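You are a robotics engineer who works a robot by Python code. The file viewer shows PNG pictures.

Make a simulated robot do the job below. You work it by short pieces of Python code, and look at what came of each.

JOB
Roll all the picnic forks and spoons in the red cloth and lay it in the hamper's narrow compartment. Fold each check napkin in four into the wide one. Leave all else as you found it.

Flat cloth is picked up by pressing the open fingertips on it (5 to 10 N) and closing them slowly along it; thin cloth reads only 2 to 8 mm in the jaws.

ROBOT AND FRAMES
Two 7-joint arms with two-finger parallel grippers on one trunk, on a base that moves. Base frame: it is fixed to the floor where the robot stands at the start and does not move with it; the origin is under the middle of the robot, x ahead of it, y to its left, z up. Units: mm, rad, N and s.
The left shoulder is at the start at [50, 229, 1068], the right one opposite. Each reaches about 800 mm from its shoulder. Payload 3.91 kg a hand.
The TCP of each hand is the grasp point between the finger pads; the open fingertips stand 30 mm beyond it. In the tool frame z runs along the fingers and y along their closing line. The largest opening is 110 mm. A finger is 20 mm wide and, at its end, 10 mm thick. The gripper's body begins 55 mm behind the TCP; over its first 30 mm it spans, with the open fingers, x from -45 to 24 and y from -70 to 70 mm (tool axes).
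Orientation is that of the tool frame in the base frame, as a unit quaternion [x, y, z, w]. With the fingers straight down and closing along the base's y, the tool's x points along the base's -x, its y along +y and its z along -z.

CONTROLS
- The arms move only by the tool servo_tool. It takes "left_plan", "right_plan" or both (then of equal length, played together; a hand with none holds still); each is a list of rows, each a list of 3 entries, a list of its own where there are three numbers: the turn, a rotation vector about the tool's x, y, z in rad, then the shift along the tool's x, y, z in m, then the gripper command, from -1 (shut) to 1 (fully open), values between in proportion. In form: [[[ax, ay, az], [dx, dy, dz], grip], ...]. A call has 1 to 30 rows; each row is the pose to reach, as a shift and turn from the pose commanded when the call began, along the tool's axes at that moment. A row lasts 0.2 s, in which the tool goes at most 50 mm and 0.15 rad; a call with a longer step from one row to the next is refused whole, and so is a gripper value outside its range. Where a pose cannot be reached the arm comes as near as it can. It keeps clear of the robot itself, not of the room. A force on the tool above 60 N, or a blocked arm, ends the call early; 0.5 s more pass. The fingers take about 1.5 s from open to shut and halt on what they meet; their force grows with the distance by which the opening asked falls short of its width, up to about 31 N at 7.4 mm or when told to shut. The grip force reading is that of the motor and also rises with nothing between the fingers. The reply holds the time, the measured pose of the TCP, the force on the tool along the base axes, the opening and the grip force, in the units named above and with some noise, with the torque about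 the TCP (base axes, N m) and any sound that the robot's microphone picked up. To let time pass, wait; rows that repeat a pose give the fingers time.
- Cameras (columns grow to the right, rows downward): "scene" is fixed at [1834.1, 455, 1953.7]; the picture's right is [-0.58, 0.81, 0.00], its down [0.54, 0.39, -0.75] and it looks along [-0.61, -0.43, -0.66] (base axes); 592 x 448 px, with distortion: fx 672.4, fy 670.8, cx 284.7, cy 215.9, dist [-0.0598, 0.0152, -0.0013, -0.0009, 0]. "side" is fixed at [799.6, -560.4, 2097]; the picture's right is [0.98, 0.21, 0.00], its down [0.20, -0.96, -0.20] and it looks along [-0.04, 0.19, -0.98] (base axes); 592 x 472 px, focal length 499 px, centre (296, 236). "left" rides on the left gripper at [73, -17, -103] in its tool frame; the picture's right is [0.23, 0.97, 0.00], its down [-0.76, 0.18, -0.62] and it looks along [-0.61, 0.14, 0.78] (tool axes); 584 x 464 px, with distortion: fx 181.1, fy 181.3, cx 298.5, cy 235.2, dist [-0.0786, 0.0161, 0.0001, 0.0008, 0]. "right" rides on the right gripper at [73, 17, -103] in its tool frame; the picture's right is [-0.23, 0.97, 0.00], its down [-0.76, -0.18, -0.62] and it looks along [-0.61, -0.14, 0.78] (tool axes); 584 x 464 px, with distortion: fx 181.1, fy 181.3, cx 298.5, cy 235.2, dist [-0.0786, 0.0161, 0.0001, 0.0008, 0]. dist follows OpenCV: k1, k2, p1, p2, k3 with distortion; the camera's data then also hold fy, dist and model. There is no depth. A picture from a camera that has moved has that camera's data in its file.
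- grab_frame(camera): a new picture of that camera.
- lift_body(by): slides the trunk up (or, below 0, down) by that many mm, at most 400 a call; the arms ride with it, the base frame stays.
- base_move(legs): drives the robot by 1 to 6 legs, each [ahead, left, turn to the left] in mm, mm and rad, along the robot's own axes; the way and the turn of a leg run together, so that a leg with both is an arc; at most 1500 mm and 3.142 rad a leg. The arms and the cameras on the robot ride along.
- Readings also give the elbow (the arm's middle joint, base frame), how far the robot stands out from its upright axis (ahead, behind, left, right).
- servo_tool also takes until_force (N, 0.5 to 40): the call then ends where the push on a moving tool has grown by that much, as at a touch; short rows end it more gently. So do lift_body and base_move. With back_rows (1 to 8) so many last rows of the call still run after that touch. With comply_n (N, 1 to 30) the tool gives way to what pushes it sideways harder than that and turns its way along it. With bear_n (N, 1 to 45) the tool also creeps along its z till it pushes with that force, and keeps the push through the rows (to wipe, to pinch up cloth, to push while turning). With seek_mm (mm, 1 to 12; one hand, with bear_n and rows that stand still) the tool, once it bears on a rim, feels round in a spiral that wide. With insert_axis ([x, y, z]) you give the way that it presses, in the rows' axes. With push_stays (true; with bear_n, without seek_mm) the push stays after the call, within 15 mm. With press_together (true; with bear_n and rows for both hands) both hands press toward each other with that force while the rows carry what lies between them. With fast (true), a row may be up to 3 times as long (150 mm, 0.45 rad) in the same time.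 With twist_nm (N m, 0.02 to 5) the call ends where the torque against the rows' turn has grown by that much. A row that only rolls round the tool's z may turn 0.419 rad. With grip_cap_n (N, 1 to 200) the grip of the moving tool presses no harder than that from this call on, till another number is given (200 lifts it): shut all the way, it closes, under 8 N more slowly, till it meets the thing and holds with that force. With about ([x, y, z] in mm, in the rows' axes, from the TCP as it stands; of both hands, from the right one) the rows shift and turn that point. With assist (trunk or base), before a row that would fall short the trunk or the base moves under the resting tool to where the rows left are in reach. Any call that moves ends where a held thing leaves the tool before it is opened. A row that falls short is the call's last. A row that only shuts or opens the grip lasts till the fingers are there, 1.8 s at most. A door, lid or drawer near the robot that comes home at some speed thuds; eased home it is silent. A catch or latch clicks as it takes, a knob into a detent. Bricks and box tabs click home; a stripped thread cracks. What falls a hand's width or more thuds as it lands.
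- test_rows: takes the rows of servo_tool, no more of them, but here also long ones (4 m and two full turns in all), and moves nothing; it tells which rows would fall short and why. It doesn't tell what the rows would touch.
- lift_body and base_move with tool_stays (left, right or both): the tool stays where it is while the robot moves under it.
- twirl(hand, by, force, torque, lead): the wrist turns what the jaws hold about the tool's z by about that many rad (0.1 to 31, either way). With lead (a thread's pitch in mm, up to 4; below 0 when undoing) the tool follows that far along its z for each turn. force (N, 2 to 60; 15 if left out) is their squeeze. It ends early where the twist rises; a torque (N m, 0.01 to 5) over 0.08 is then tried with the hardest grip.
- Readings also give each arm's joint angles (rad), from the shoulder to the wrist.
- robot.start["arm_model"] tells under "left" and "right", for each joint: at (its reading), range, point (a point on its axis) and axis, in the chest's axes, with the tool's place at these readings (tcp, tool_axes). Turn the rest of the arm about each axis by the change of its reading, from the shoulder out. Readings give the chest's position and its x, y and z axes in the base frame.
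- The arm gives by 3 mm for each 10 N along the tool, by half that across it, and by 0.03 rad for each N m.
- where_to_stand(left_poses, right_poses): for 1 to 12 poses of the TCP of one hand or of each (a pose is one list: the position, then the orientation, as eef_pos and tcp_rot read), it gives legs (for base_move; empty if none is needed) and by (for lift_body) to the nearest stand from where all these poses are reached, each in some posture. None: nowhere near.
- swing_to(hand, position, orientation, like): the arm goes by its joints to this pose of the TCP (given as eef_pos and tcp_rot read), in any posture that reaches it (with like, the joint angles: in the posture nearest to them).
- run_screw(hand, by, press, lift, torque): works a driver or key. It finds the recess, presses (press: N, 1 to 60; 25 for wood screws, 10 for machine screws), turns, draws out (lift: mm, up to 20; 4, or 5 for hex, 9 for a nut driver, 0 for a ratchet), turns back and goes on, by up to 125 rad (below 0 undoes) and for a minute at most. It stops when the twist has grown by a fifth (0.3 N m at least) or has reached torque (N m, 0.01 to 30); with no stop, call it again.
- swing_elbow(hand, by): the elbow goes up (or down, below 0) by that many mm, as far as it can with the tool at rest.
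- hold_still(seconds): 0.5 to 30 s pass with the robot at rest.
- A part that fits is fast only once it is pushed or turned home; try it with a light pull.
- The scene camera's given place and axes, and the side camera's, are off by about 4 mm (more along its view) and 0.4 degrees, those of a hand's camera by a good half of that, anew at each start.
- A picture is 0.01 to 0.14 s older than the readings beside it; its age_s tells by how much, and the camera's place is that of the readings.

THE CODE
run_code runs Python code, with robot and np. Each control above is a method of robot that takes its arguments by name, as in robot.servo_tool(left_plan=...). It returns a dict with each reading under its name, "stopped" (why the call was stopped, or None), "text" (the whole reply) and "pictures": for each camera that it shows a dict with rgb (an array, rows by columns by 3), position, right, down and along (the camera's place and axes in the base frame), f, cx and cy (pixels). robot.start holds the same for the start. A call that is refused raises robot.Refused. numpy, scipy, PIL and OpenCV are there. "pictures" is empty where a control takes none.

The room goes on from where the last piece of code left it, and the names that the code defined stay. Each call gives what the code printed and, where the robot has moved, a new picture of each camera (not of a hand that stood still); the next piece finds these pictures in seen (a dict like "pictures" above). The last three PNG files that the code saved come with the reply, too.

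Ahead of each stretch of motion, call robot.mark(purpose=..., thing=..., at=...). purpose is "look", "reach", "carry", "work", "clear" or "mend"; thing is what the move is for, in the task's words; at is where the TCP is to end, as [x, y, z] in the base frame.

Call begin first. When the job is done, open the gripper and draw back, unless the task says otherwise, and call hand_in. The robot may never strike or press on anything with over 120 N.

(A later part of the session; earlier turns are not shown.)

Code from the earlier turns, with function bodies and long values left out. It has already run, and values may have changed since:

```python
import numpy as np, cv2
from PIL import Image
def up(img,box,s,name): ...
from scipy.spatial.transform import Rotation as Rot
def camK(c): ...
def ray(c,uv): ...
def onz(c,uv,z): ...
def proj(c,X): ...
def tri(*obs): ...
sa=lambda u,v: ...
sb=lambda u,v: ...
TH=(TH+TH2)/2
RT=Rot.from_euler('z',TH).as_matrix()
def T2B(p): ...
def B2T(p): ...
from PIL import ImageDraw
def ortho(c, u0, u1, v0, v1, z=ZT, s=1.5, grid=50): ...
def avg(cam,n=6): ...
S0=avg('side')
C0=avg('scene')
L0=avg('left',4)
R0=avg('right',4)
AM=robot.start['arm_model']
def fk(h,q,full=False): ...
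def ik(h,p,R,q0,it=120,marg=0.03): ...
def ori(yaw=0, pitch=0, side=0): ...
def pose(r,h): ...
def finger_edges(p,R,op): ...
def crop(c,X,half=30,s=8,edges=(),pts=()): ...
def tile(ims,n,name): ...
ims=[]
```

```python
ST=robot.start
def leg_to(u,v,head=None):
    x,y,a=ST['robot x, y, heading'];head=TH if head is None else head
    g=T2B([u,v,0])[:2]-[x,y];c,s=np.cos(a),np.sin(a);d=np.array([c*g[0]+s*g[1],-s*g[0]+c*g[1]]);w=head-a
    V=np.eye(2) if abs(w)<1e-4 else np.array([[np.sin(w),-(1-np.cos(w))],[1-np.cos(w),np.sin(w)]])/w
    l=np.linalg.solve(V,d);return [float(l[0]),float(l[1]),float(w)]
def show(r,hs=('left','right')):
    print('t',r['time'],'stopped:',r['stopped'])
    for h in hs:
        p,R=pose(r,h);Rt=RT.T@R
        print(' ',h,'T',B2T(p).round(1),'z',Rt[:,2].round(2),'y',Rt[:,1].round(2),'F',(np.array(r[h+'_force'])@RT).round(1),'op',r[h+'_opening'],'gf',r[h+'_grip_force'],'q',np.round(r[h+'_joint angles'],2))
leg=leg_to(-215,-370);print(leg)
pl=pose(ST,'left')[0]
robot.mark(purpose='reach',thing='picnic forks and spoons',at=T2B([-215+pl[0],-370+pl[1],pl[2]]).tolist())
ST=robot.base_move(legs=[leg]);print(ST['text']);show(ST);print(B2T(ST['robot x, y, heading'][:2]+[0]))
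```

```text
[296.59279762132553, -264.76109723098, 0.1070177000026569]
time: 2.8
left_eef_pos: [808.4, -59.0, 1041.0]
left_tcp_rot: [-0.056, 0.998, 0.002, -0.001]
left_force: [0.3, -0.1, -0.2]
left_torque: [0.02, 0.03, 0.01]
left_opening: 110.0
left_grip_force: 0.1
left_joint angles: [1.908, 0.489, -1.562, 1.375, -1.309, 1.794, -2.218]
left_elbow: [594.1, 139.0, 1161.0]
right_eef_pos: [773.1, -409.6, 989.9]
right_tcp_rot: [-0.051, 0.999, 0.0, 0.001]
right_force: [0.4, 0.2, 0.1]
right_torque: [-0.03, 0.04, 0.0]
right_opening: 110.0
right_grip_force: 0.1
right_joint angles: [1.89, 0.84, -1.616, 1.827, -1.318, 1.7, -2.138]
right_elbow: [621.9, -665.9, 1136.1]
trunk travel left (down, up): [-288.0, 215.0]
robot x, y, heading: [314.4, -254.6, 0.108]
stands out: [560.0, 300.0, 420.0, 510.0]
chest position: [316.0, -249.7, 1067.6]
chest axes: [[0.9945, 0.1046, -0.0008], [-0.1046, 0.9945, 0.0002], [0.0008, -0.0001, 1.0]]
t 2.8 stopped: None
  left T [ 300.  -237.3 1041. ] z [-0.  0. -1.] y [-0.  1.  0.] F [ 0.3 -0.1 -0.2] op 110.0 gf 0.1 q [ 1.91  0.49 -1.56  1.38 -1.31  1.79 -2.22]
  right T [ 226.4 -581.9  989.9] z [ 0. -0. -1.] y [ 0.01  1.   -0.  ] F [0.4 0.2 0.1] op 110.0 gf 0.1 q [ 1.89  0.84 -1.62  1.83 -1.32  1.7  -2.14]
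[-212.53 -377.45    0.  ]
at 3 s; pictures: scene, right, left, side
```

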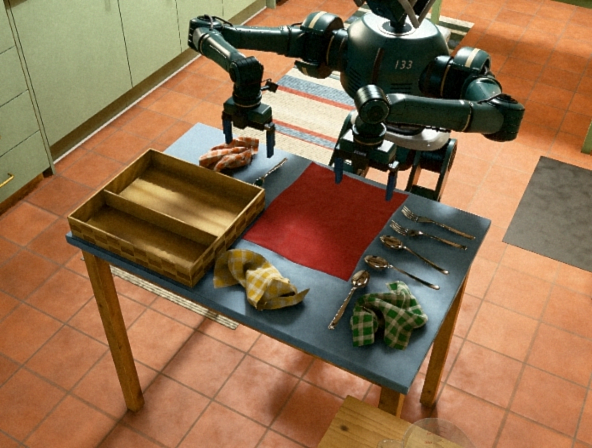

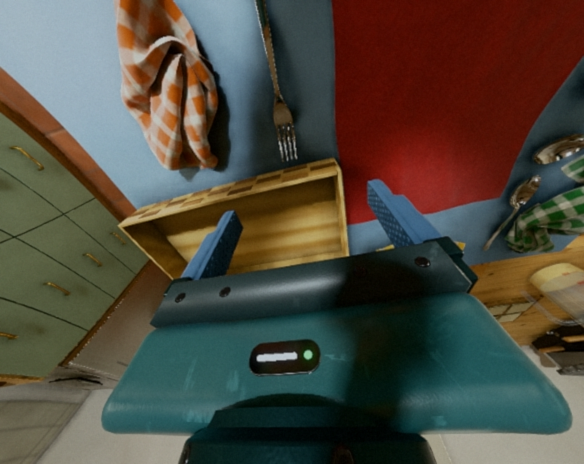

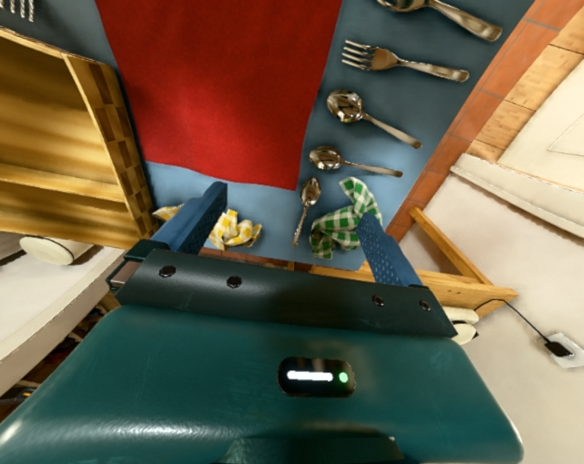

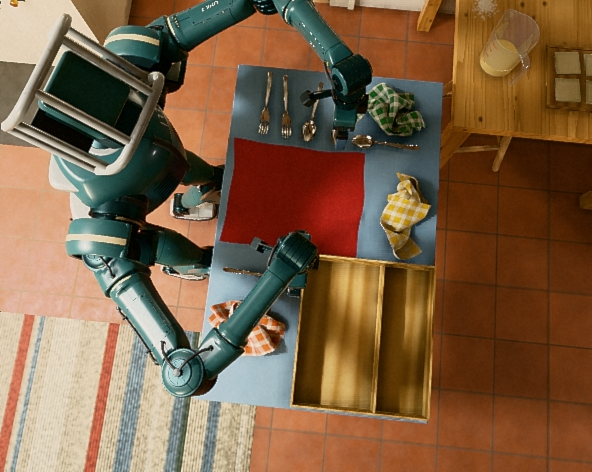

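```python
L1=avg('left',4);R1=avg('right',4);S1=avg('side',4);C1=avg('scene',4)
ortho(L1,-30,610,-640,30,z=806,s=1.6).save('a.png'); ortho(R1,-30,610,-840,-170,z=806,s=1.6).save('b.png')
ims=[]
for c in(S1,C1,):
    for h in('left','right'):
        p,R=pose(ST,h);ims.append(crop(c,p,45,7,finger_edges(p,R,110)))
tile(ims,2,'c.png')
```

```text
at 3 s; pictures: a.png, b.png, c.png
```

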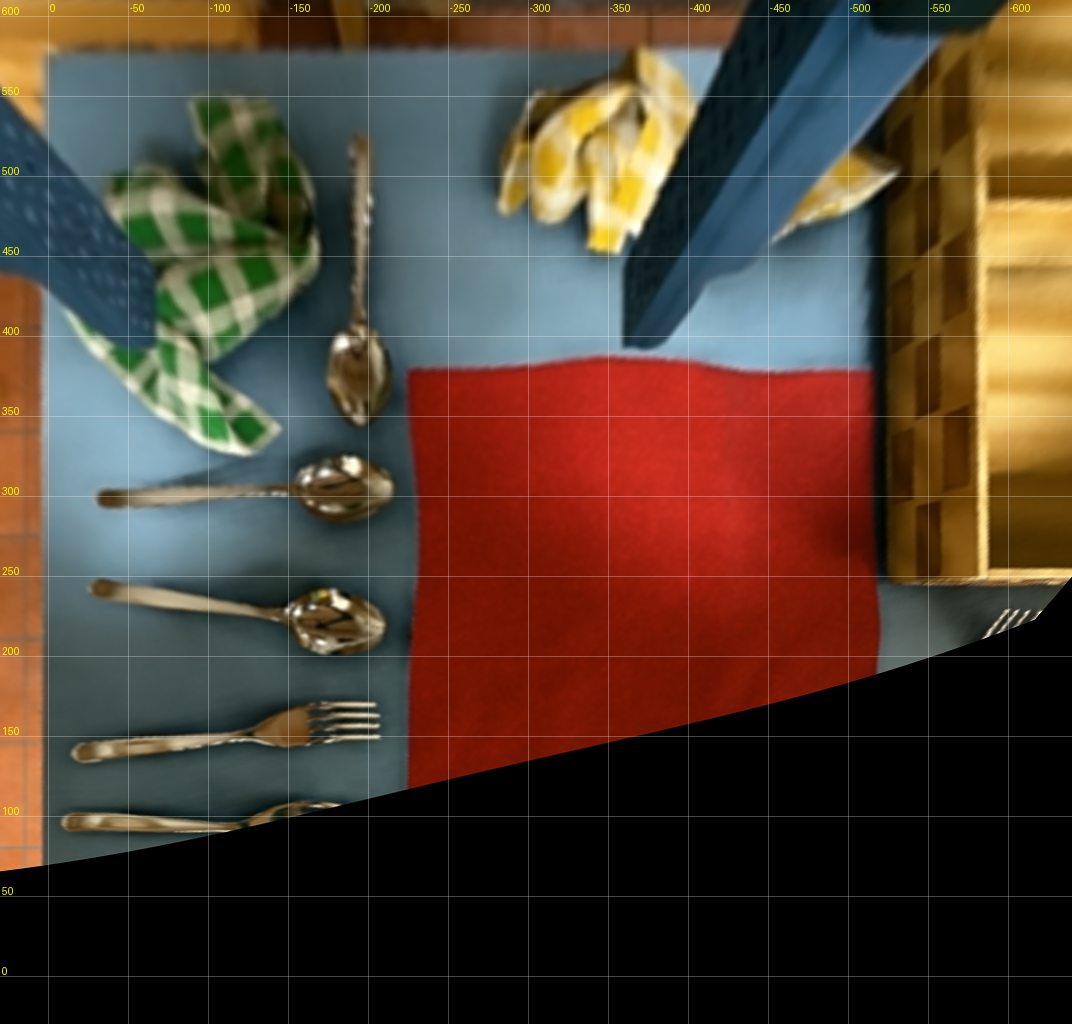

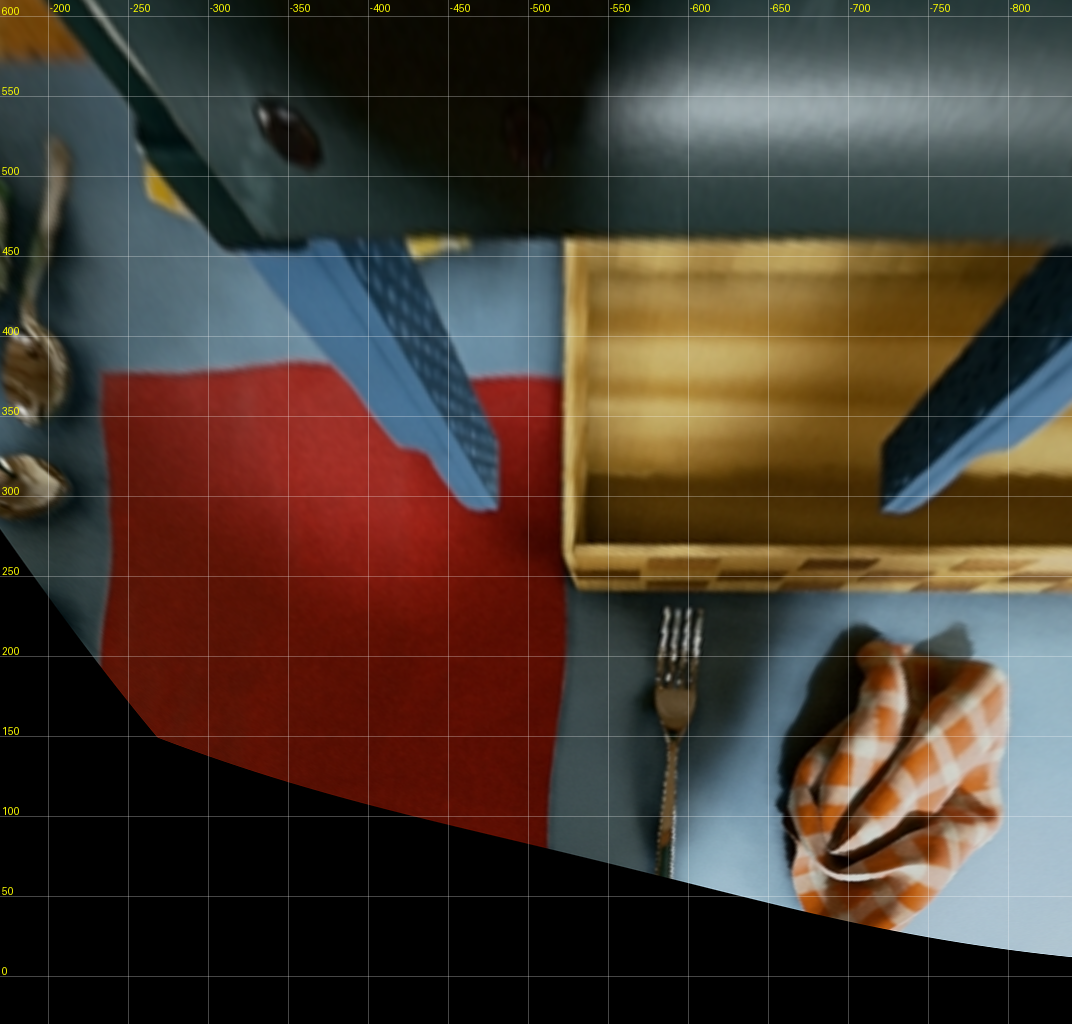

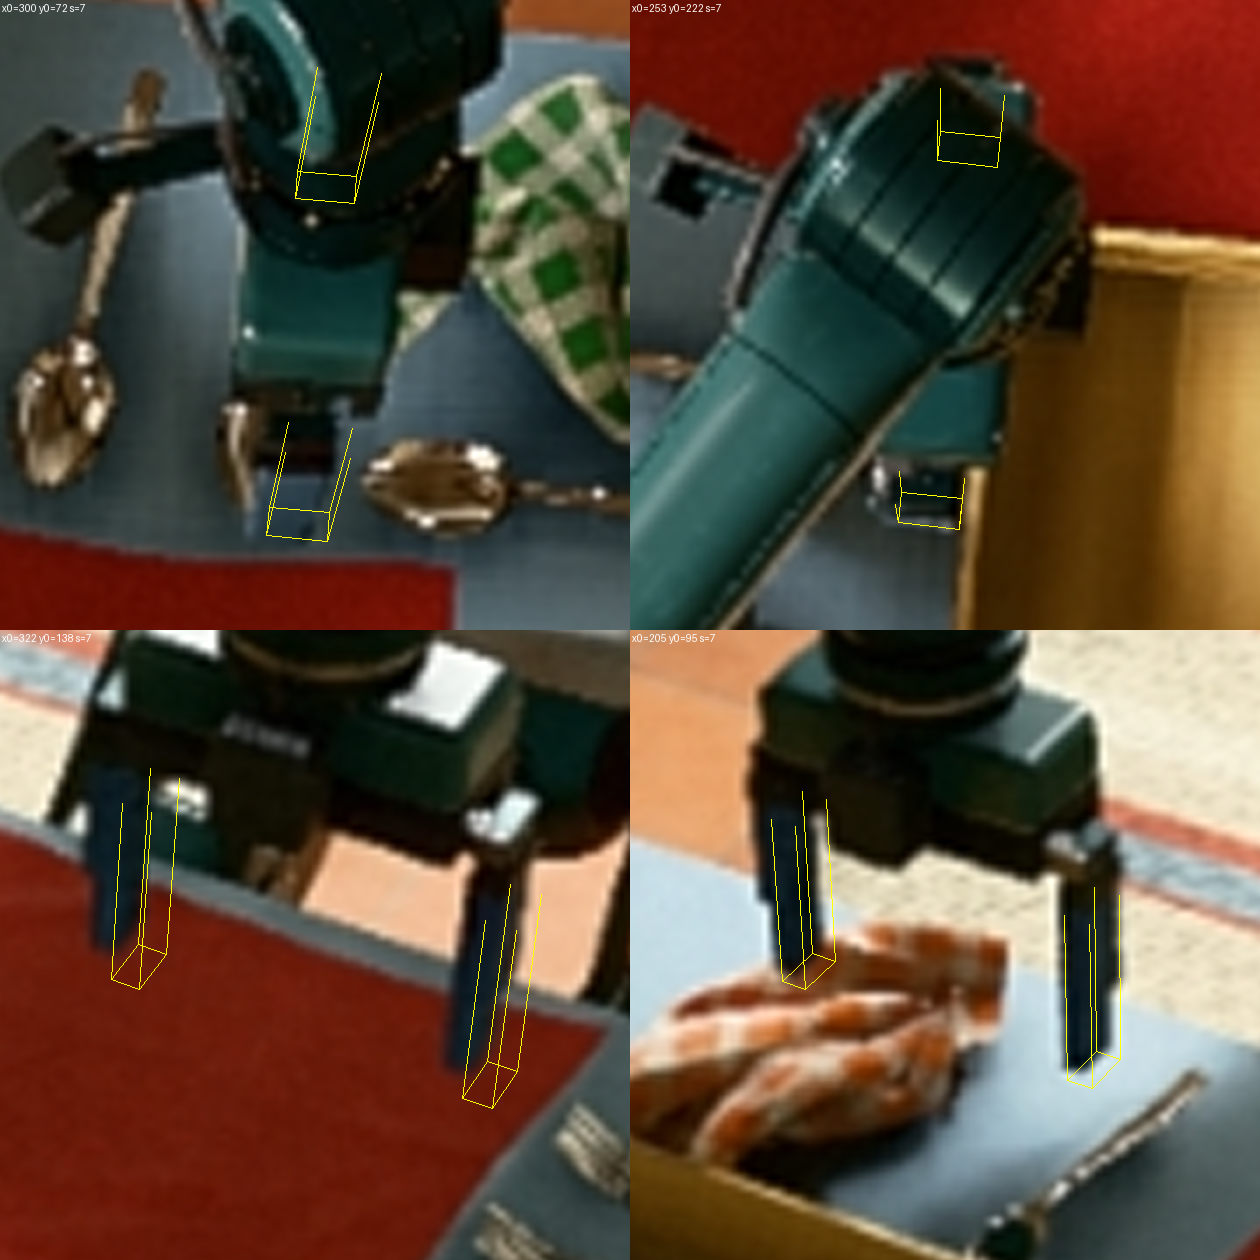

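```python
from scipy.optimize import least_squares
def o2p(c,px,u1,v1,z,s): return proj(c,T2B([u1-(px[1]+.5)/s,v1-(px[0]+.5)/s,z]))[0]
obs=[]
def add(name,c,d,u1,v1,z,s):
    for k,px in d.items(): obs.append((name,c,k,o2p(c,px,u1,v1,z,s)))
add('side',S0,dict(tNL=(39,919),tFL=(42,49),tFR=(1411,55),tNR=(1409,919),cNL=(370,896),cFL=(386,353),cNR=(808,901),f1=(63,777),f2=(71,714),s1=(88,558),s2=(93,474),s3=(343,131),f3=(917,871),hNL=(822,559),hFL=(823,43),hFR=(1400,44),hNR=(1398,558),ycorner=(772,103)),610,30,808,1.5)
add('scene',C0,dict(tNL=(46,907),tFL=(46,40),tNR=(1416,910),cNL=(380,891),cFL=(393,346),cFR=(829,352),cNR=(821,902),f1=(72,773),f2=(82,709),s1=(95,553),s2=(100,469),s3=(351,126),f3=(926,867),hNL=(901,641),hFL=(902,123),ycorner=(779,96)),610,30,808,1.5)
obs+=[('scene',C0,'hFR',np.array(sb(53,320))),('scene',C0,'hNR',np.array(sb(301,116))),('scene',C0,'tFR',np.array(sb(47,374)))]
add('left',L1,dict(tFL=(46,53),cFL=(408,369),cFR=(872,370),f1=(62,822),f2=(71,754),s1=(89,588),s2=(97,499),s3=(361,135),hNL=(977,578)),610,30,806,1.6)
add('right',R1,dict(cFL=(103,373),hNL=(564,545)),610,-170,806,1.6)
obs+=[('left',L0,'tNL',np.array([617/2,275/2])),('left',L0,'cNL',np.array([358.5/2,264.5/2])),('left',L0,'f1',np.array([586/2,372/2])),('right',R0,'tNL',np.array([1056/2,(935-660)/2])),('right',R0,'tNR',np.array([226/2,(1199-660)/2]))]
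def corr(c,x):
    c=dict(c);dR=Rot.from_rotvec(x[3:]).as_matrix()
    c['position']=np.array(c['position'])+x[:3]
    for k in('right','down','along'):c[k]=dR@np.array(c[k])
    return c
names=sorted({o[2] for o in obs});cams=['side','scene','left','right']
X0=[]
for n in names:
    oo=[(o[1],o[3]) for o in obs if o[2]==n];X0.append(tri(*oo)[0])
def res(x):
    cx=x[:24].reshape(4,6);zt=x[24];X=x[25:].reshape(-1,3);r=[]
    for nm,c,k,uv in obs:
        r+=list((proj(corr(c,cx[cams.index(nm)]),X[names.index(k)])[0]-uv)/(0.5 if nm in('side','scene') else 0.9))
    for i in range(4): r+=list(cx[i,:3]/4)+list(cx[i,3:]/(0.006 if i<2 else 0.005))
    for n,P_ in zip(names,X):
        if n[0]=='t':r.append((P_[2]-zt)/0.5)
        if n[0]=='c':r.append((P_[2]-zt-2)/1.)
    hz=[P_[2] for n,P_ in zip(names,X) if n[0]=='h'];r+=list((hz-np.mean(hz))/0.5)
    return np.array(r)
sol=least_squares(res,np.r_[np.zeros(24),805,np.ravel(X0)],x_scale='jac')
CX=sol.x[:24].reshape(4,6);print(np.c_[CX[:,:3],np.degrees(CX[:,3:])],sol.x[24],np.sqrt(np.mean(sol.fun**2)))
for n,P_ in zip(names,sol.x[25:].reshape(-1,3)):print(n,B2T(P_))
```

```text
[[ 2.9  -0.44 -3.11  0.02 -0.16  0.  ]
 [ 1.07  2.01  0.61  0.08 -0.13 -0.1 ]
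 [-0.72 -2.83 -0.95 -0.04 -0.26 -0.15]
 [-3.25  1.26  3.45 -0.   -0.05 -0.4 ]] 802.5145060965884 0.40816754051539295
cFL [ 380.73 -228.18  804.23]
cFR [ 377.76 -518.73  804.83]
cNL [  19.23 -217.72  804.57]
cNR [  14.75 -510.36  805.2 ]
f1 [ 97.35 -12.85 804.8 ]
f2 [140.15 -19.22 805.81]
f3 [  35.28 -582.2   804.89]
hFL [ 572.3  -530.1   862.28]
hFR [ 571.31 -896.92  862.22]
hNL [ 244.36 -529.27  862.22]
hNR [ 244.32 -895.26  862.04]
s1 [243.57 -28.91 804.26]
s2 [299.53 -32.51 804.01]
s3 [ 528.48 -199.77  805.2 ]
tFL [584.05   2.78 802.46]
tFR [ 580.43 -912.11  802.49]
tNL [  4.34   4.12 802.44]
tNR [   3.37 -910.42  802.48]
ycorner [ 547.73 -485.62  804.68]
at 3 s; pictures: none, as the robot has not moved
```

```python
from scipy.interpolate import PchipInterpolator
from scipy.spatial.transform import Slerp
ZT=802.5
def cal(c,name): return corr(c,CX[cams.index(name)]) if name in('side','scene') else c
def shot(name,n=4): return cal(avg(name,n),name)
HS=('left','right')
GR={'left':110.,'right':110.}
def cur(h):
    p,R=pose(ST,h);return B2T(p),RT.T@R
def W(u,v,tip,yaw=0,pitch=0,side=0,op=None):
    # waypoint given by the fingertip midpoint (u,v,height over the table)
    R=ori(yaw,pitch,side);return (np.array([u,v,ZT+tip])-30*R[:,2],R,op)
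def tipof(h):
    p,R=cur(h);return p+30*R[:,2]-[0,0,ZT]
def plan(h,wps,v=220,w=0.68,acc=450,start=None,n=None):
    p0,R0=(cur(h) if start is None else start[:2]);g0=GR[h] if start is None or len(start)<3 else start[2]
    Ps=[p0+30*R0[:,2]];Rs=[R0];Gs=[g0]
    for p,R,g in wps:Ps.append(p+30*R[:,2]);Rs.append(R);Gs.append(Gs[-1] if g is None else g)
    Ps=np.array(Ps);RR=Rot.from_matrix(np.array(Rs))
    d=np.maximum(np.maximum(np.linalg.norm(np.diff(Ps,axis=0),axis=1),(RR[1:]*RR[:-1].inv()).magnitude()*v/w),0.5)
    s=np.r_[0,np.cumsum(d)];fp=PchipInterpolator(s,Ps);fr=Slerp(s,RR)
    ss=np.linspace(0,s[-1],600);pp=fp(ss);rr=fr(ss);tc=pp-30*rr.as_matrix()[:,:,2]
    dl=np.maximum(np.maximum(np.linalg.norm(np.diff(tc,axis=0),axis=1),(rr[1:]*rr[:-1].inv()).magnitude()*v/w),1e-4)
    L=np.r_[0,np.cumsum(dl)];mid=(L[1:]+L[:-1])/2
    vel=np.minimum(v,np.sqrt(2*acc*np.minimum(mid,L[-1]-mid))+8);t=np.r_[0,np.cumsum(dl/vel)]
    N=max(1,int(np.ceil(t[-1]/0.2)),n or 0);sk=np.interp(np.linspace(0,t[-1],N+1)[1:],t,ss);sk=np.clip(sk,0,s[-1])
    out=[]
    for x in sk:
        R=fr(x).as_matrix();out.append((fp(x)-30*R[:,2],R,float(np.interp(x,s,Gs))))
    return out
def rows(h,seq,start=None):
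    p0,R0=cur(h) if start is None else start[:2]
    return [[Rot.from_matrix(R0.T@R).as_rotvec().tolist(),(R0.T@(p-p0)/1000).tolist(),float(np.clip(g/55-1,-1,1))] for p,R,g in seq]
def pad(seqs):
    N=max(len(s) for s in seqs.values());return {h:list(s)+[s[-1]]*(N-len(s)) for h,s in seqs.items()}
def test(**seqs):
    seqs=pad(seqs);N=len(next(iter(seqs.values())))
    k=max(1,int(np.ceil(N/30)));idx=list(range(N-1,-1,-k))[::-1]
    r=robot.test_rows(**{h+'_plan':rows(h,[s[i] for i in idx]) for h,s in seqs.items()});print(N,'rows:',r['text'])
def run(left=None,right=None,quiet=False,starts=None,**kw):
    global ST
    seqs=pad({h:s for h,s in(('left',left),('right',right)) if s});N=len(next(iter(seqs.values())))
    st={h:(starts or {}).get(h) for h in seqs}
    for i in range(0,N,30):
        ST=robot.servo_tool(**{h+'_plan':rows(h,s[i:i+30],st[h]) for h,s in seqs.items()},**kw)
        for h,s in seqs.items():
            st[h]=s[min(i+29,N-1)];GR[h]=st[h][2]
        if ST['stopped']:break
    if not quiet: show2(seqs.keys())
    return ST
def show2(hs=HS):
    snd=[l for l in ST['text'].split('\n') if not any(l.startswith(k) for k in('time','left_','right_','trunk','robot x','stands','chest'))]
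    print('t',ST['time'],'stopped:',ST['stopped'],snd)
    for h in hs:
        p,R=cur(h);print(' ',h,'tip',tipof(h).round(1),'z',R[:,2].round(2),'y',R[:,1].round(2),'F',(np.array(ST[h+'_force'])@RT).round(1),'op',ST[h+'_opening'],'gf',ST[h+'_grip_force'],'q',np.round(ST[h+'_joint angles'],2))
def mark(purpose,thing,wp): robot.mark(purpose=purpose,thing=thing,at=T2B(wp[0]).round(1).tolist())
def hold(h,op,n=1):
    p,R=cur(h);return [(p,R,op)]*n
wl=W(96,-111,55,yaw=91,op=32);wr=W(135,-586,55,yaw=-3,op=32)
sl=plan('left',[wl]);sr=plan('right',[wr],n=len(sl))
test(left=sl,right=sr)
```

```text
14 rows: every row is in reach
at 3 s; pictures: scene, side
```

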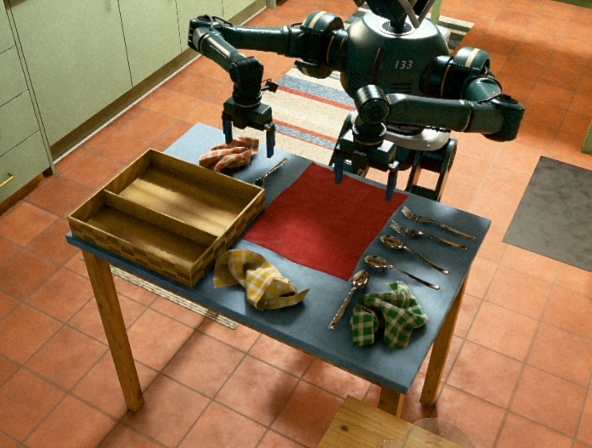

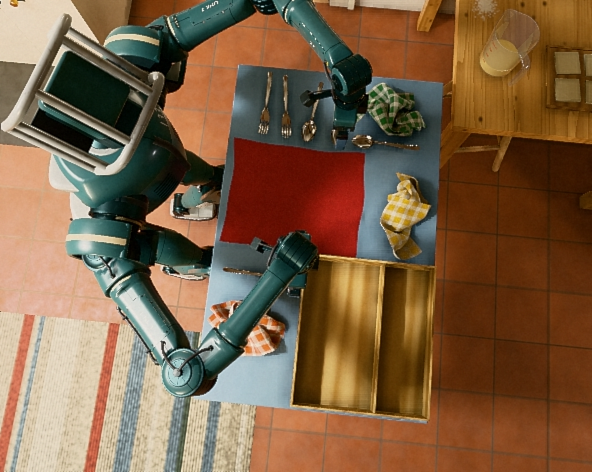

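```python
mark('reach','picnic forks',wl)
run(left=sl,right=sr)
def hview(h,z,half=110,s=3.5,ctr=None,grid=20,c=None):
    c=c or shot(h,3);t=tipof(h) if ctr is None else ctr
    im=ortho(c,t[0]-half,t[0]+half,t[1]-half,t[1]+half,z=ZT+z,s=s,grid=grid)
    d=ImageDraw.Draw(im);tt=tipof(h);x=(t[1]+half-tt[1])*s;y=(t[0]+half-tt[0])*s
    d.line([(x-8,y),(x+8,y)],fill=(255,0,255));d.line([(x,y-8),(x,y+8)],fill=(255,0,255));return im
tile([hview('left',10,s=3.2),hview('right',10,s=3.2)],2,'a.png')
```

```text
t 6.1 stopped: None ["left joints allow a turn about the tool's z of: [2.443, -3.316]", "right joints allow a turn about the tool's z of: [4.887, -1.047]"]
  left tip [  94.8 -110.2   55.2] z [ 0. -0. -1.] y [-1.   -0.01 -0.  ] F [-0.1 -0.1  0.1] op 31.5 gf 0.1 q [ 1.79  1.3  -1.76  2.4  -1.52  1.54 -0.45]
  right tip [ 133.7 -585.4   55.3] z [ 0.  0. -1.] y [0.05 1.   0.  ] F [0.1 0.2 0. ] op 33.5 gf 0.1 q [ 1.74  1.03 -1.72  2.26 -1.51  1.51 -1.88]
at 6 s; pictures: scene, right, left, side, a.png
```

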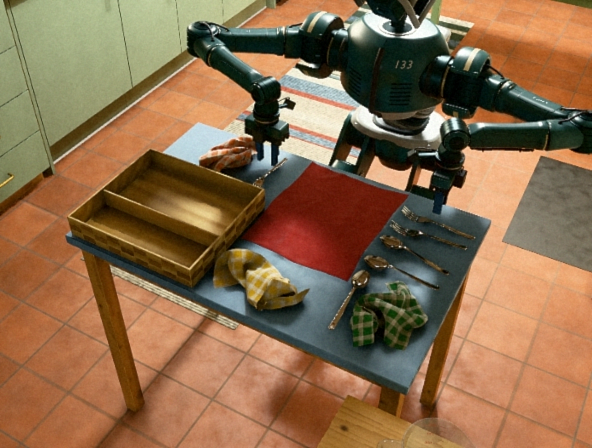

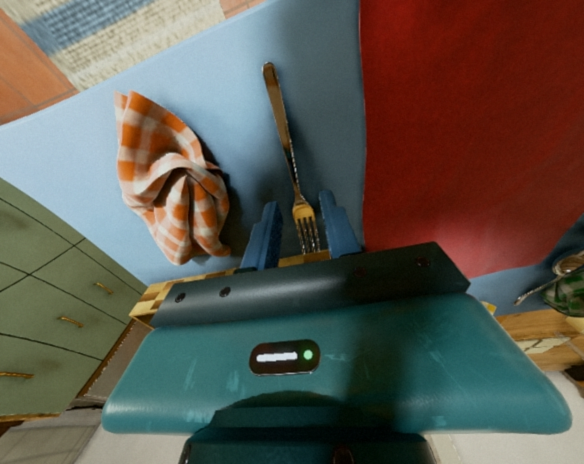

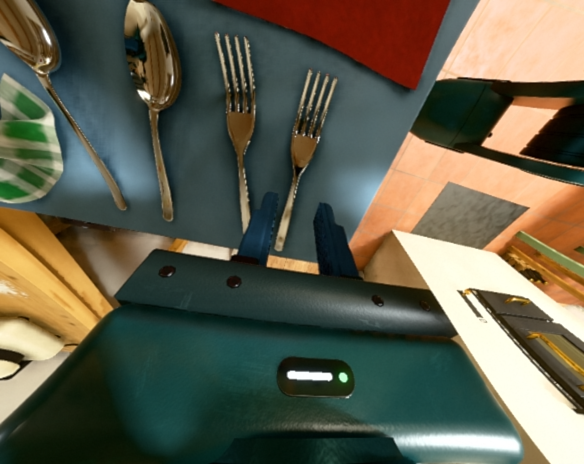

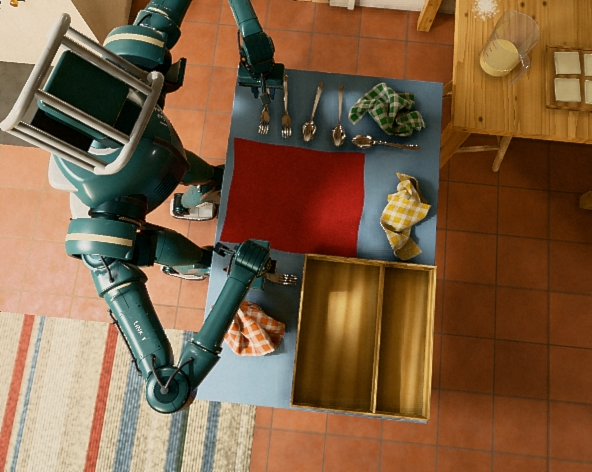

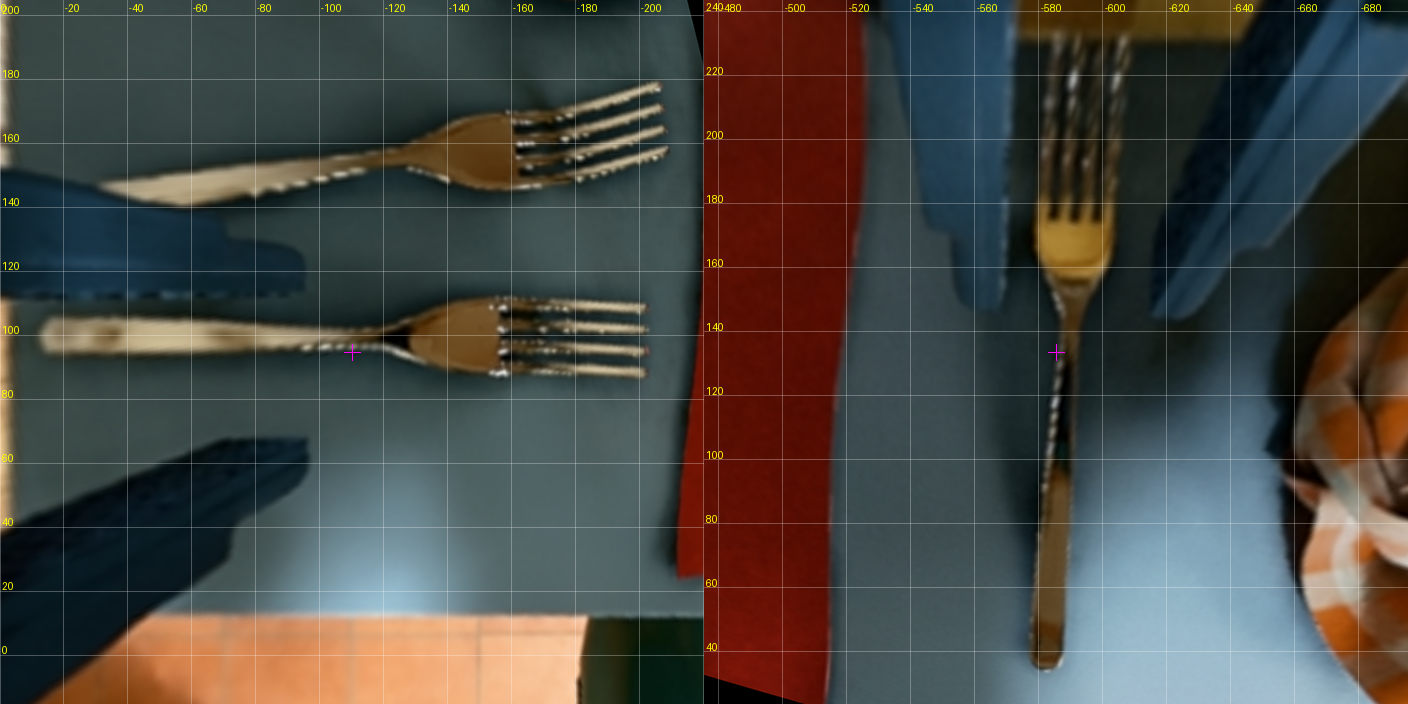

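```python
wl=W(99,-106,10,yaw=90.5,op=28);wr=W(128,-588,10,yaw=-3.7,op=28)
mark('reach','picnic forks',W(99,-106,2,yaw=90.5))
run(left=plan('left',[wl]),right=plan('right',[wr]),quiet=True)
def touch(h,depth=16,f=2.5,step=2.5,back=0):
    p,R=cur(h);n=int(np.ceil(depth/step))
    seq=[(p-[0,0,step*(i+1)],R,GR[h]) for i in range(n)]
    run(**{h:seq},until_force=f)
touch('left');touch('right')
```

```text
t 9.8 stopped: stopped in row 7 (left hand): the force on the tool changed by as much as was asked; the commanded pose now lies on the row's line, as far along as the tool got ["left joints allow a turn about the tool's z of: [2.443, -3.316]", "stopped in row 7 (left hand): the force on the tool changed by as much as was asked; the commanded pose now lies on the row's line, as far along as the tool got"]
  left tip [ 100.1 -106.2   -3.4] z [ 0.  0. -1.] y [-1.   -0.01 -0.  ] F [-0.1  0.2  0.6] op 28.6 gf 0.0 q [ 1.7   1.28 -1.9   2.37 -1.7   1.4  -0.46]
t 11.5 stopped: stopped in row 6 (right hand): the force on the tool changed by as much as was asked; the commanded pose now lies on the row's line, as far along as the tool got ["right joints allow a turn about the tool's z of: [4.887, -1.047]", "stopped in row 6 (right hand): the force on the tool changed by as much as was asked; the commanded pose now lies on the row's line, as far along as the tool got"]
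  right tip [ 129.5 -588.6   -0.4] z [ 0. -0. -1.] y [ 0.06  1.   -0.  ] F [0.1 0.1 0.7] op 28.6 gf 0.1 q [ 1.62  1.04 -1.8   2.26 -1.67  1.41 -1.86]
at 12 s; pictures: scene, right, left, side
```

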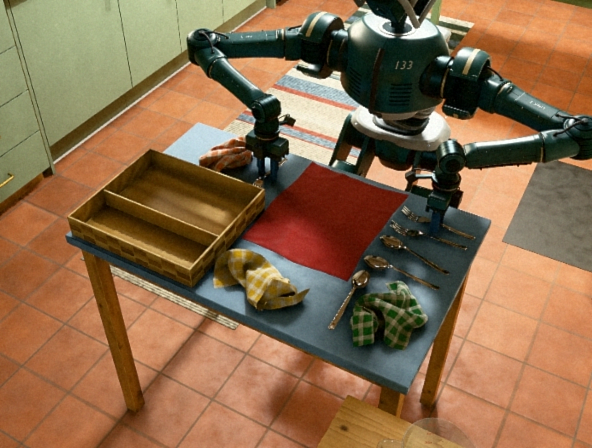

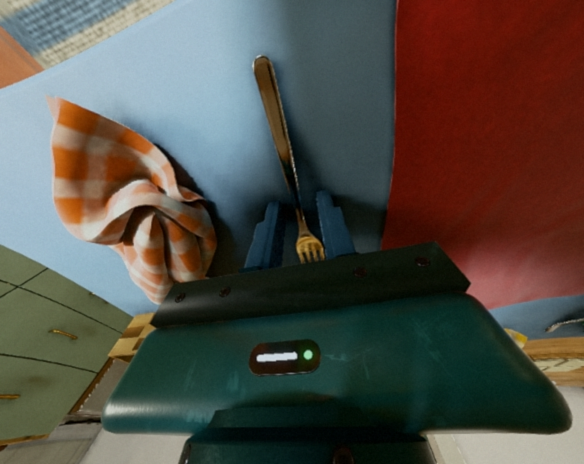

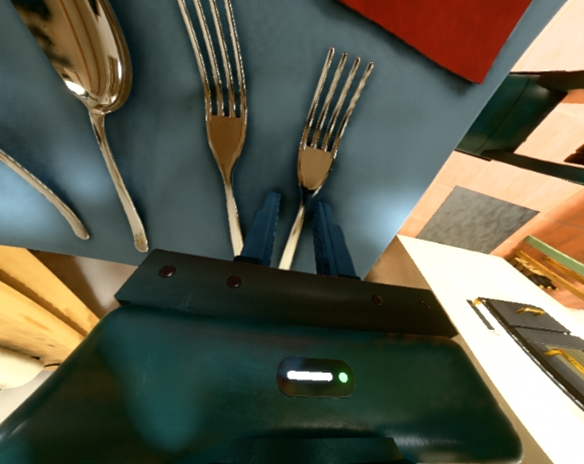

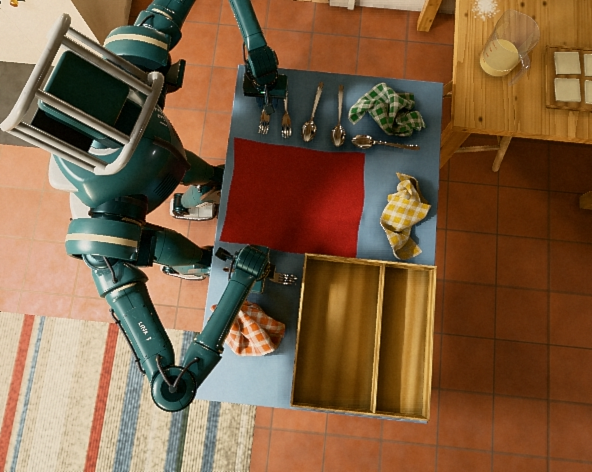

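```python
DZ={'left':-3.4,'right':-0.4}
def up_close(h,dz,n=1):
    p,R=cur(h);return [(p+[0,0,dz],R,GR[h])]+[(p+[0,0,dz],R,0.)]*n
run(left=up_close('left',3),right=up_close('right',3))
wl=W(228,-375,8,yaw=90)
mark('carry','picnic forks',wl)
sl=plan('left',[W(105,-115,45,yaw=90),W(170,-250,65,yaw=90),W(226,-368,40,yaw=90),wl])
sr=plan('right',[W(129,-589,60,yaw=-4)],v=100)
run(left=sl,right=sr)
```

```text
t 13.0 stopped: None ["left joints allow a turn about the tool's z of: [2.443, -3.316]", "right joints allow a turn about the tool's z of: [4.887, -1.047]"]
  left tip [ 100.5 -106.6    0. ] z [ 0. -0. -1.] y [-1.   -0.01 -0.  ] F [ 0.5 -1.1  2.7] op 6.0 gf 31.1 q [ 1.7   1.28 -1.89  2.37 -1.69  1.4  -0.46]
  right tip [ 127.7 -588.4    2.7] z [ 0. -0. -1.] y [ 0.06  1.   -0.  ] F [0.3 0.1 0.1] op 6.2 gf 31.3 q [ 1.63  1.04 -1.79  2.27 -1.66  1.42 -1.85]
t 15.7 stopped: None ["left joints allow a turn about the tool's z of: [2.793, -3.142]", "right joints allow a turn about the tool's z of: [4.887, -1.047]"]
  left tip [ 227.8 -374.9    6.8] z [ 0.  0. -1.] y [-1. -0.  0.] F [-0.2  0.  -0.4] op 6.0 gf 31.5 q [ 1.65  0.24 -1.78  1.6  -1.5   1.38 -0.21]
  right tip [ 129.3 -589.    59.5] z [ 0. -0. -1.] y [ 0.07  1.   -0.  ] F [-0.1  0.2 -0.5] op 6.2 gf 30.7 q [ 1.73  1.06 -1.69  2.28 -1.5   1.53 -1.86]
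at 16 s; pictures: scene, right, left, side
```

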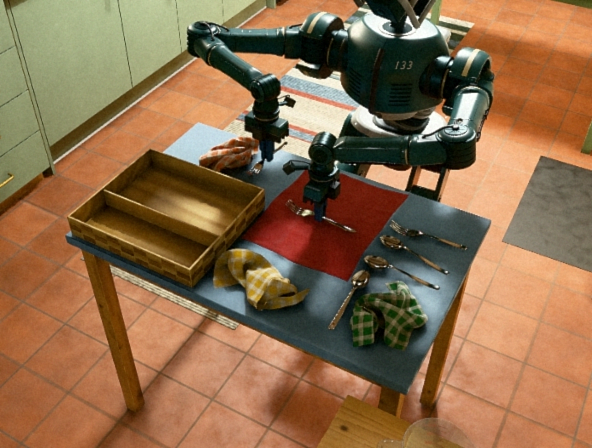

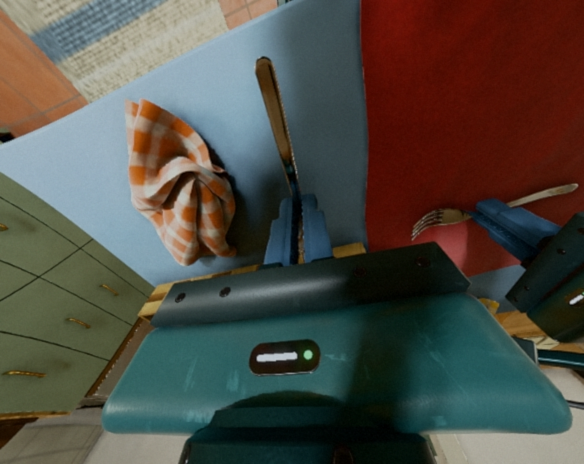

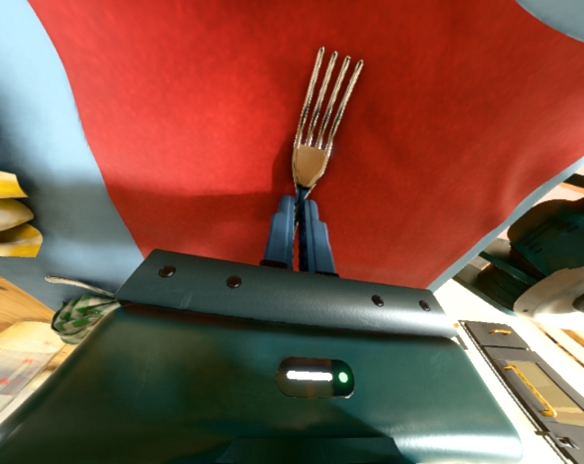

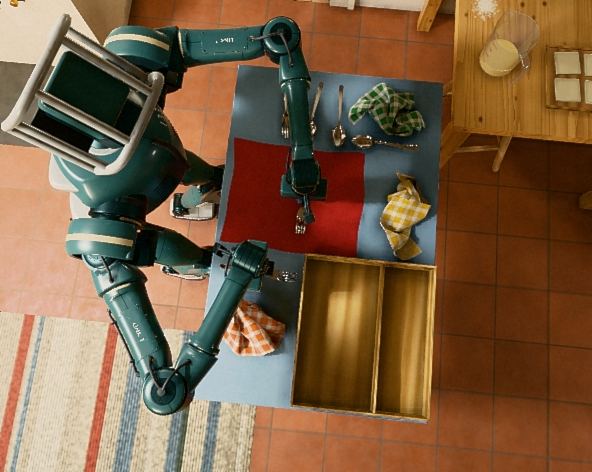

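```python
touch('left',depth=10,f=2)
run(left=hold('left',22),quiet=True)
wl=W(153,-111,30,yaw=96,op=28);wr=W(225,-377,35,yaw=-90)
mark('carry','picnic forks',wr)
sl=plan('left',[W(226,-368,45,yaw=90),W(185,-230,65,yaw=93,op=28),wl])
sr=plan('right',[W(160,-520,65,yaw=-45),wr],n=len(sl)+3)
test(left=sl,right=sr)
run(left=sl,right=sr)
tile([hview('left',7,s=3.2),hview('right',9,s=3.2)],2,'a.png')
```

```text
t 17.0 stopped: stopped in row 4 (left hand): the force on the tool changed by as much as was asked; the commanded pose now lies on the row's line, as far along as the tool got ["left joints allow a turn about the tool's z of: [2.793, -3.142]", "stopped in row 4 (left hand): the force on the tool changed by as much as was asked; the commanded pose now lies on the row's line, as far along as the tool got"]
  left tip [ 227.4 -374.7    0.9] z [ 0.  0. -1.] y [-1. -0.  0.] F [ 0.1 -0.2  0.9] op 6.0 gf 31.0 q [ 1.64  0.24 -1.78  1.6  -1.51  1.37 -0.21]
13 rows: every row is in reach
t 20.7 stopped: None ["left joints allow a turn about the tool's z of: [2.443, -3.316]", "right joints allow a turn about the tool's z of: [3.665, -2.793]"]
  left tip [ 152.3 -111.3   30.9] z [-0. -0. -1.] y [-0.99 -0.11  0.  ] F [ 0.   0.  -0.1] op 28.1 gf 0.0 q [ 1.75  1.17 -1.81  2.19 -1.56  1.47 -0.45]
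  right tip [ 225.2 -377.1   34.5] z [ 0. -0. -1.] y [1. 0. 0.] F [ 0.3 -0.  -0.6] op 6.2 gf 31.2 q [ 1.66  0.26 -1.71  1.63 -1.49  1.46 -0.22]
at 21 s; pictures: scene, right, left, side, a.png
```

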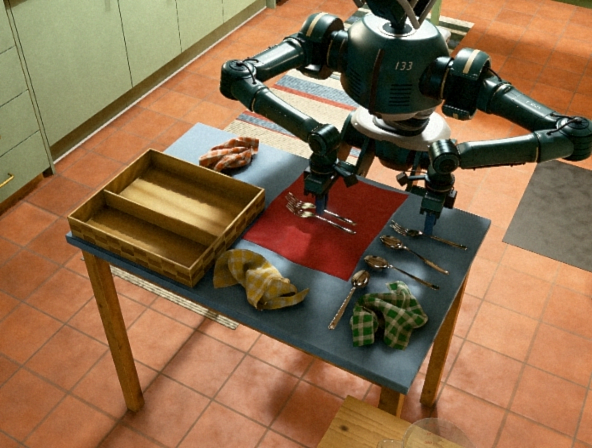

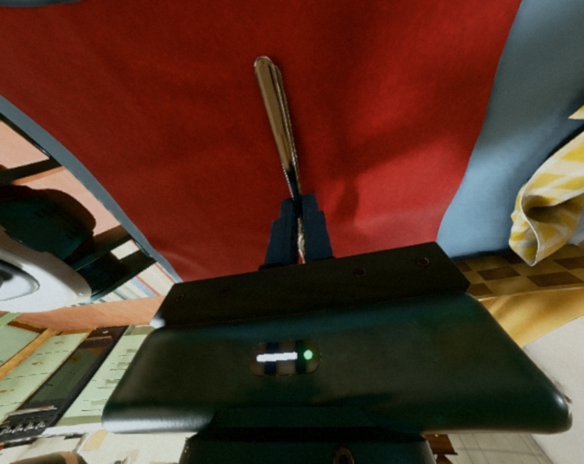

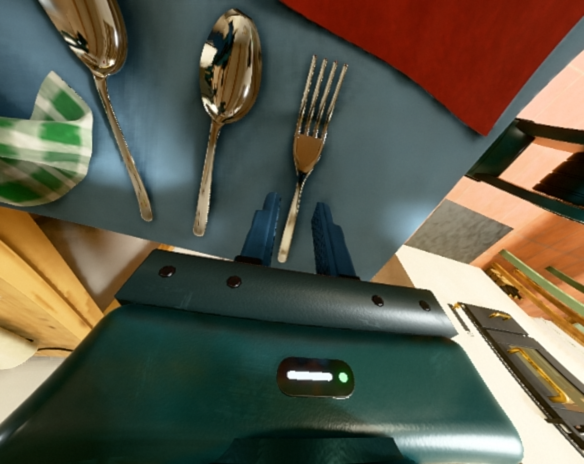

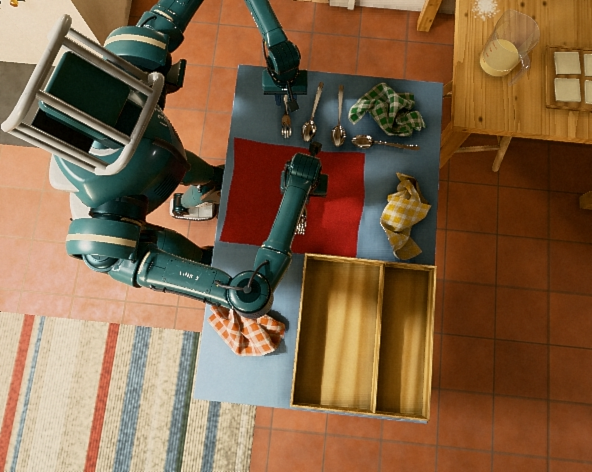

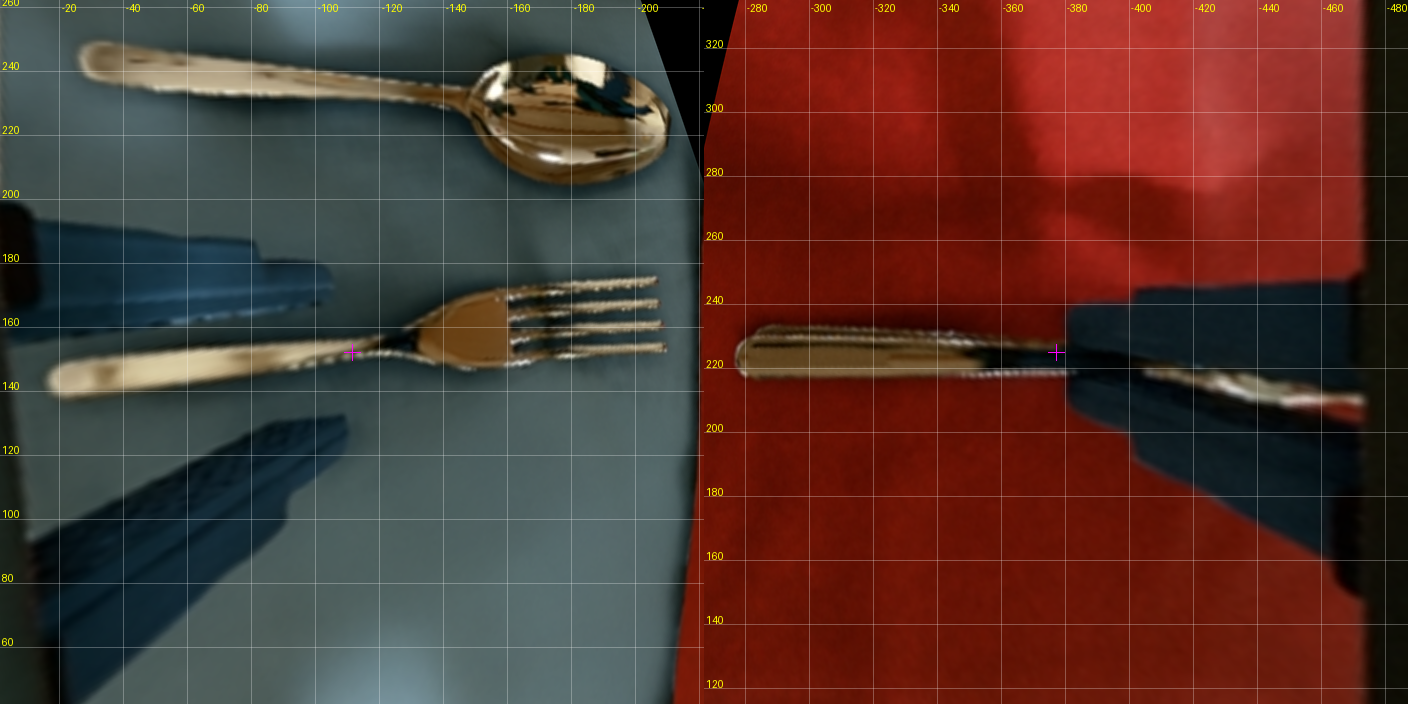

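```python
run(left=plan('left',[W(153,-111,0,yaw=96)],v=80),right=plan('right',[W(225.5,-377,16,yaw=-90)],v=80),quiet=True)
touch('right',depth=12,f=1.5)
run(left=hold('left',0),right=hold('right',22))
wl=W(227.5,-374.7,30,yaw=90);wr=W(230,-560,130,yaw=-90,op=40)
mark('carry','picnic forks',wl)
sr=plan('right',[W(226,-382,55,yaw=-90),wr])
sl=plan('left',[W(155,-115,45,yaw=96),W(190,-240,65,yaw=93),wl],n=len(sr)+5)
test(left=sl,right=sr)
run(left=sl,right=sr)
tile([hview('left',12,s=3.2),hview('right',9,s=3.2,ctr=[228,-377])],2,'a.png')
```

```text
t 23.1 stopped: stopped in row 4 (right hand): the force on the tool changed by as much as was asked; the commanded pose now lies on the row's line, as far along as the tool got ["right joints allow a turn about the tool's z of: [3.142, -2.793]", "stopped in row 4 (right hand): the force on the tool changed by as much as was asked; the commanded pose now lies on the row's line, as far along as the tool got"]
  right tip [ 225.5 -376.8   12.1] z [ 0. -0. -1.] y [1. 0. 0.] F [0.1 0.4 0.7] op 6.2 gf 31.7 q [ 1.62  0.25 -1.74  1.62 -1.53  1.42 -0.22]
t 23.9 stopped: None ["left joints allow a turn about the tool's z of: [2.443, -3.316]", "right joints allow a turn about the tool's z of: [3.142, -2.793]"]
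  left tip [ 153.6 -110.8   -0.6] z [-0. -0. -1.] y [-0.99 -0.11  0.  ] F [0.1 0.1 0. ] op 6.2 gf 31.0 q [ 1.7   1.15 -1.87  2.17 -1.63  1.39 -0.44]
  right tip [ 225.6 -376.8   12. ] z [ 0. -0. -1.] y [1. 0. 0.] F [0.  0.1 0.1] op 22.4 gf 0.0 q [ 1.62  0.25 -1.74  1.62 -1.53  1.42 -0.22]
13 rows: every row is in reach
t 26.9 stopped: None ["left joints allow a turn about the tool's z of: [2.793, -3.665]", "right joints allow a turn about the tool's z of: [3.491, -2.443]"]
  left tip [ 227.5 -375.1   30. ] z [-0.01  0.   -1.  ] y [-1.   -0.01  0.01] F [ 0.3 -0.2 -0.4] op 6.2 gf 30.7 q [ 1.67  0.24 -1.74  1.61 -1.47  1.43 -0.22]
  right tip [ 229.9 -560.5  129.3] z [-0.  0. -1.] y [ 1. -0. -0.] F [ 0.2 -0.   0.4] op 40.0 gf 0.1 q [ 1.82  0.78 -1.61  1.83 -1.36  1.66 -0.53]
at 27 s; pictures: scene, right, left, side, a.png
```

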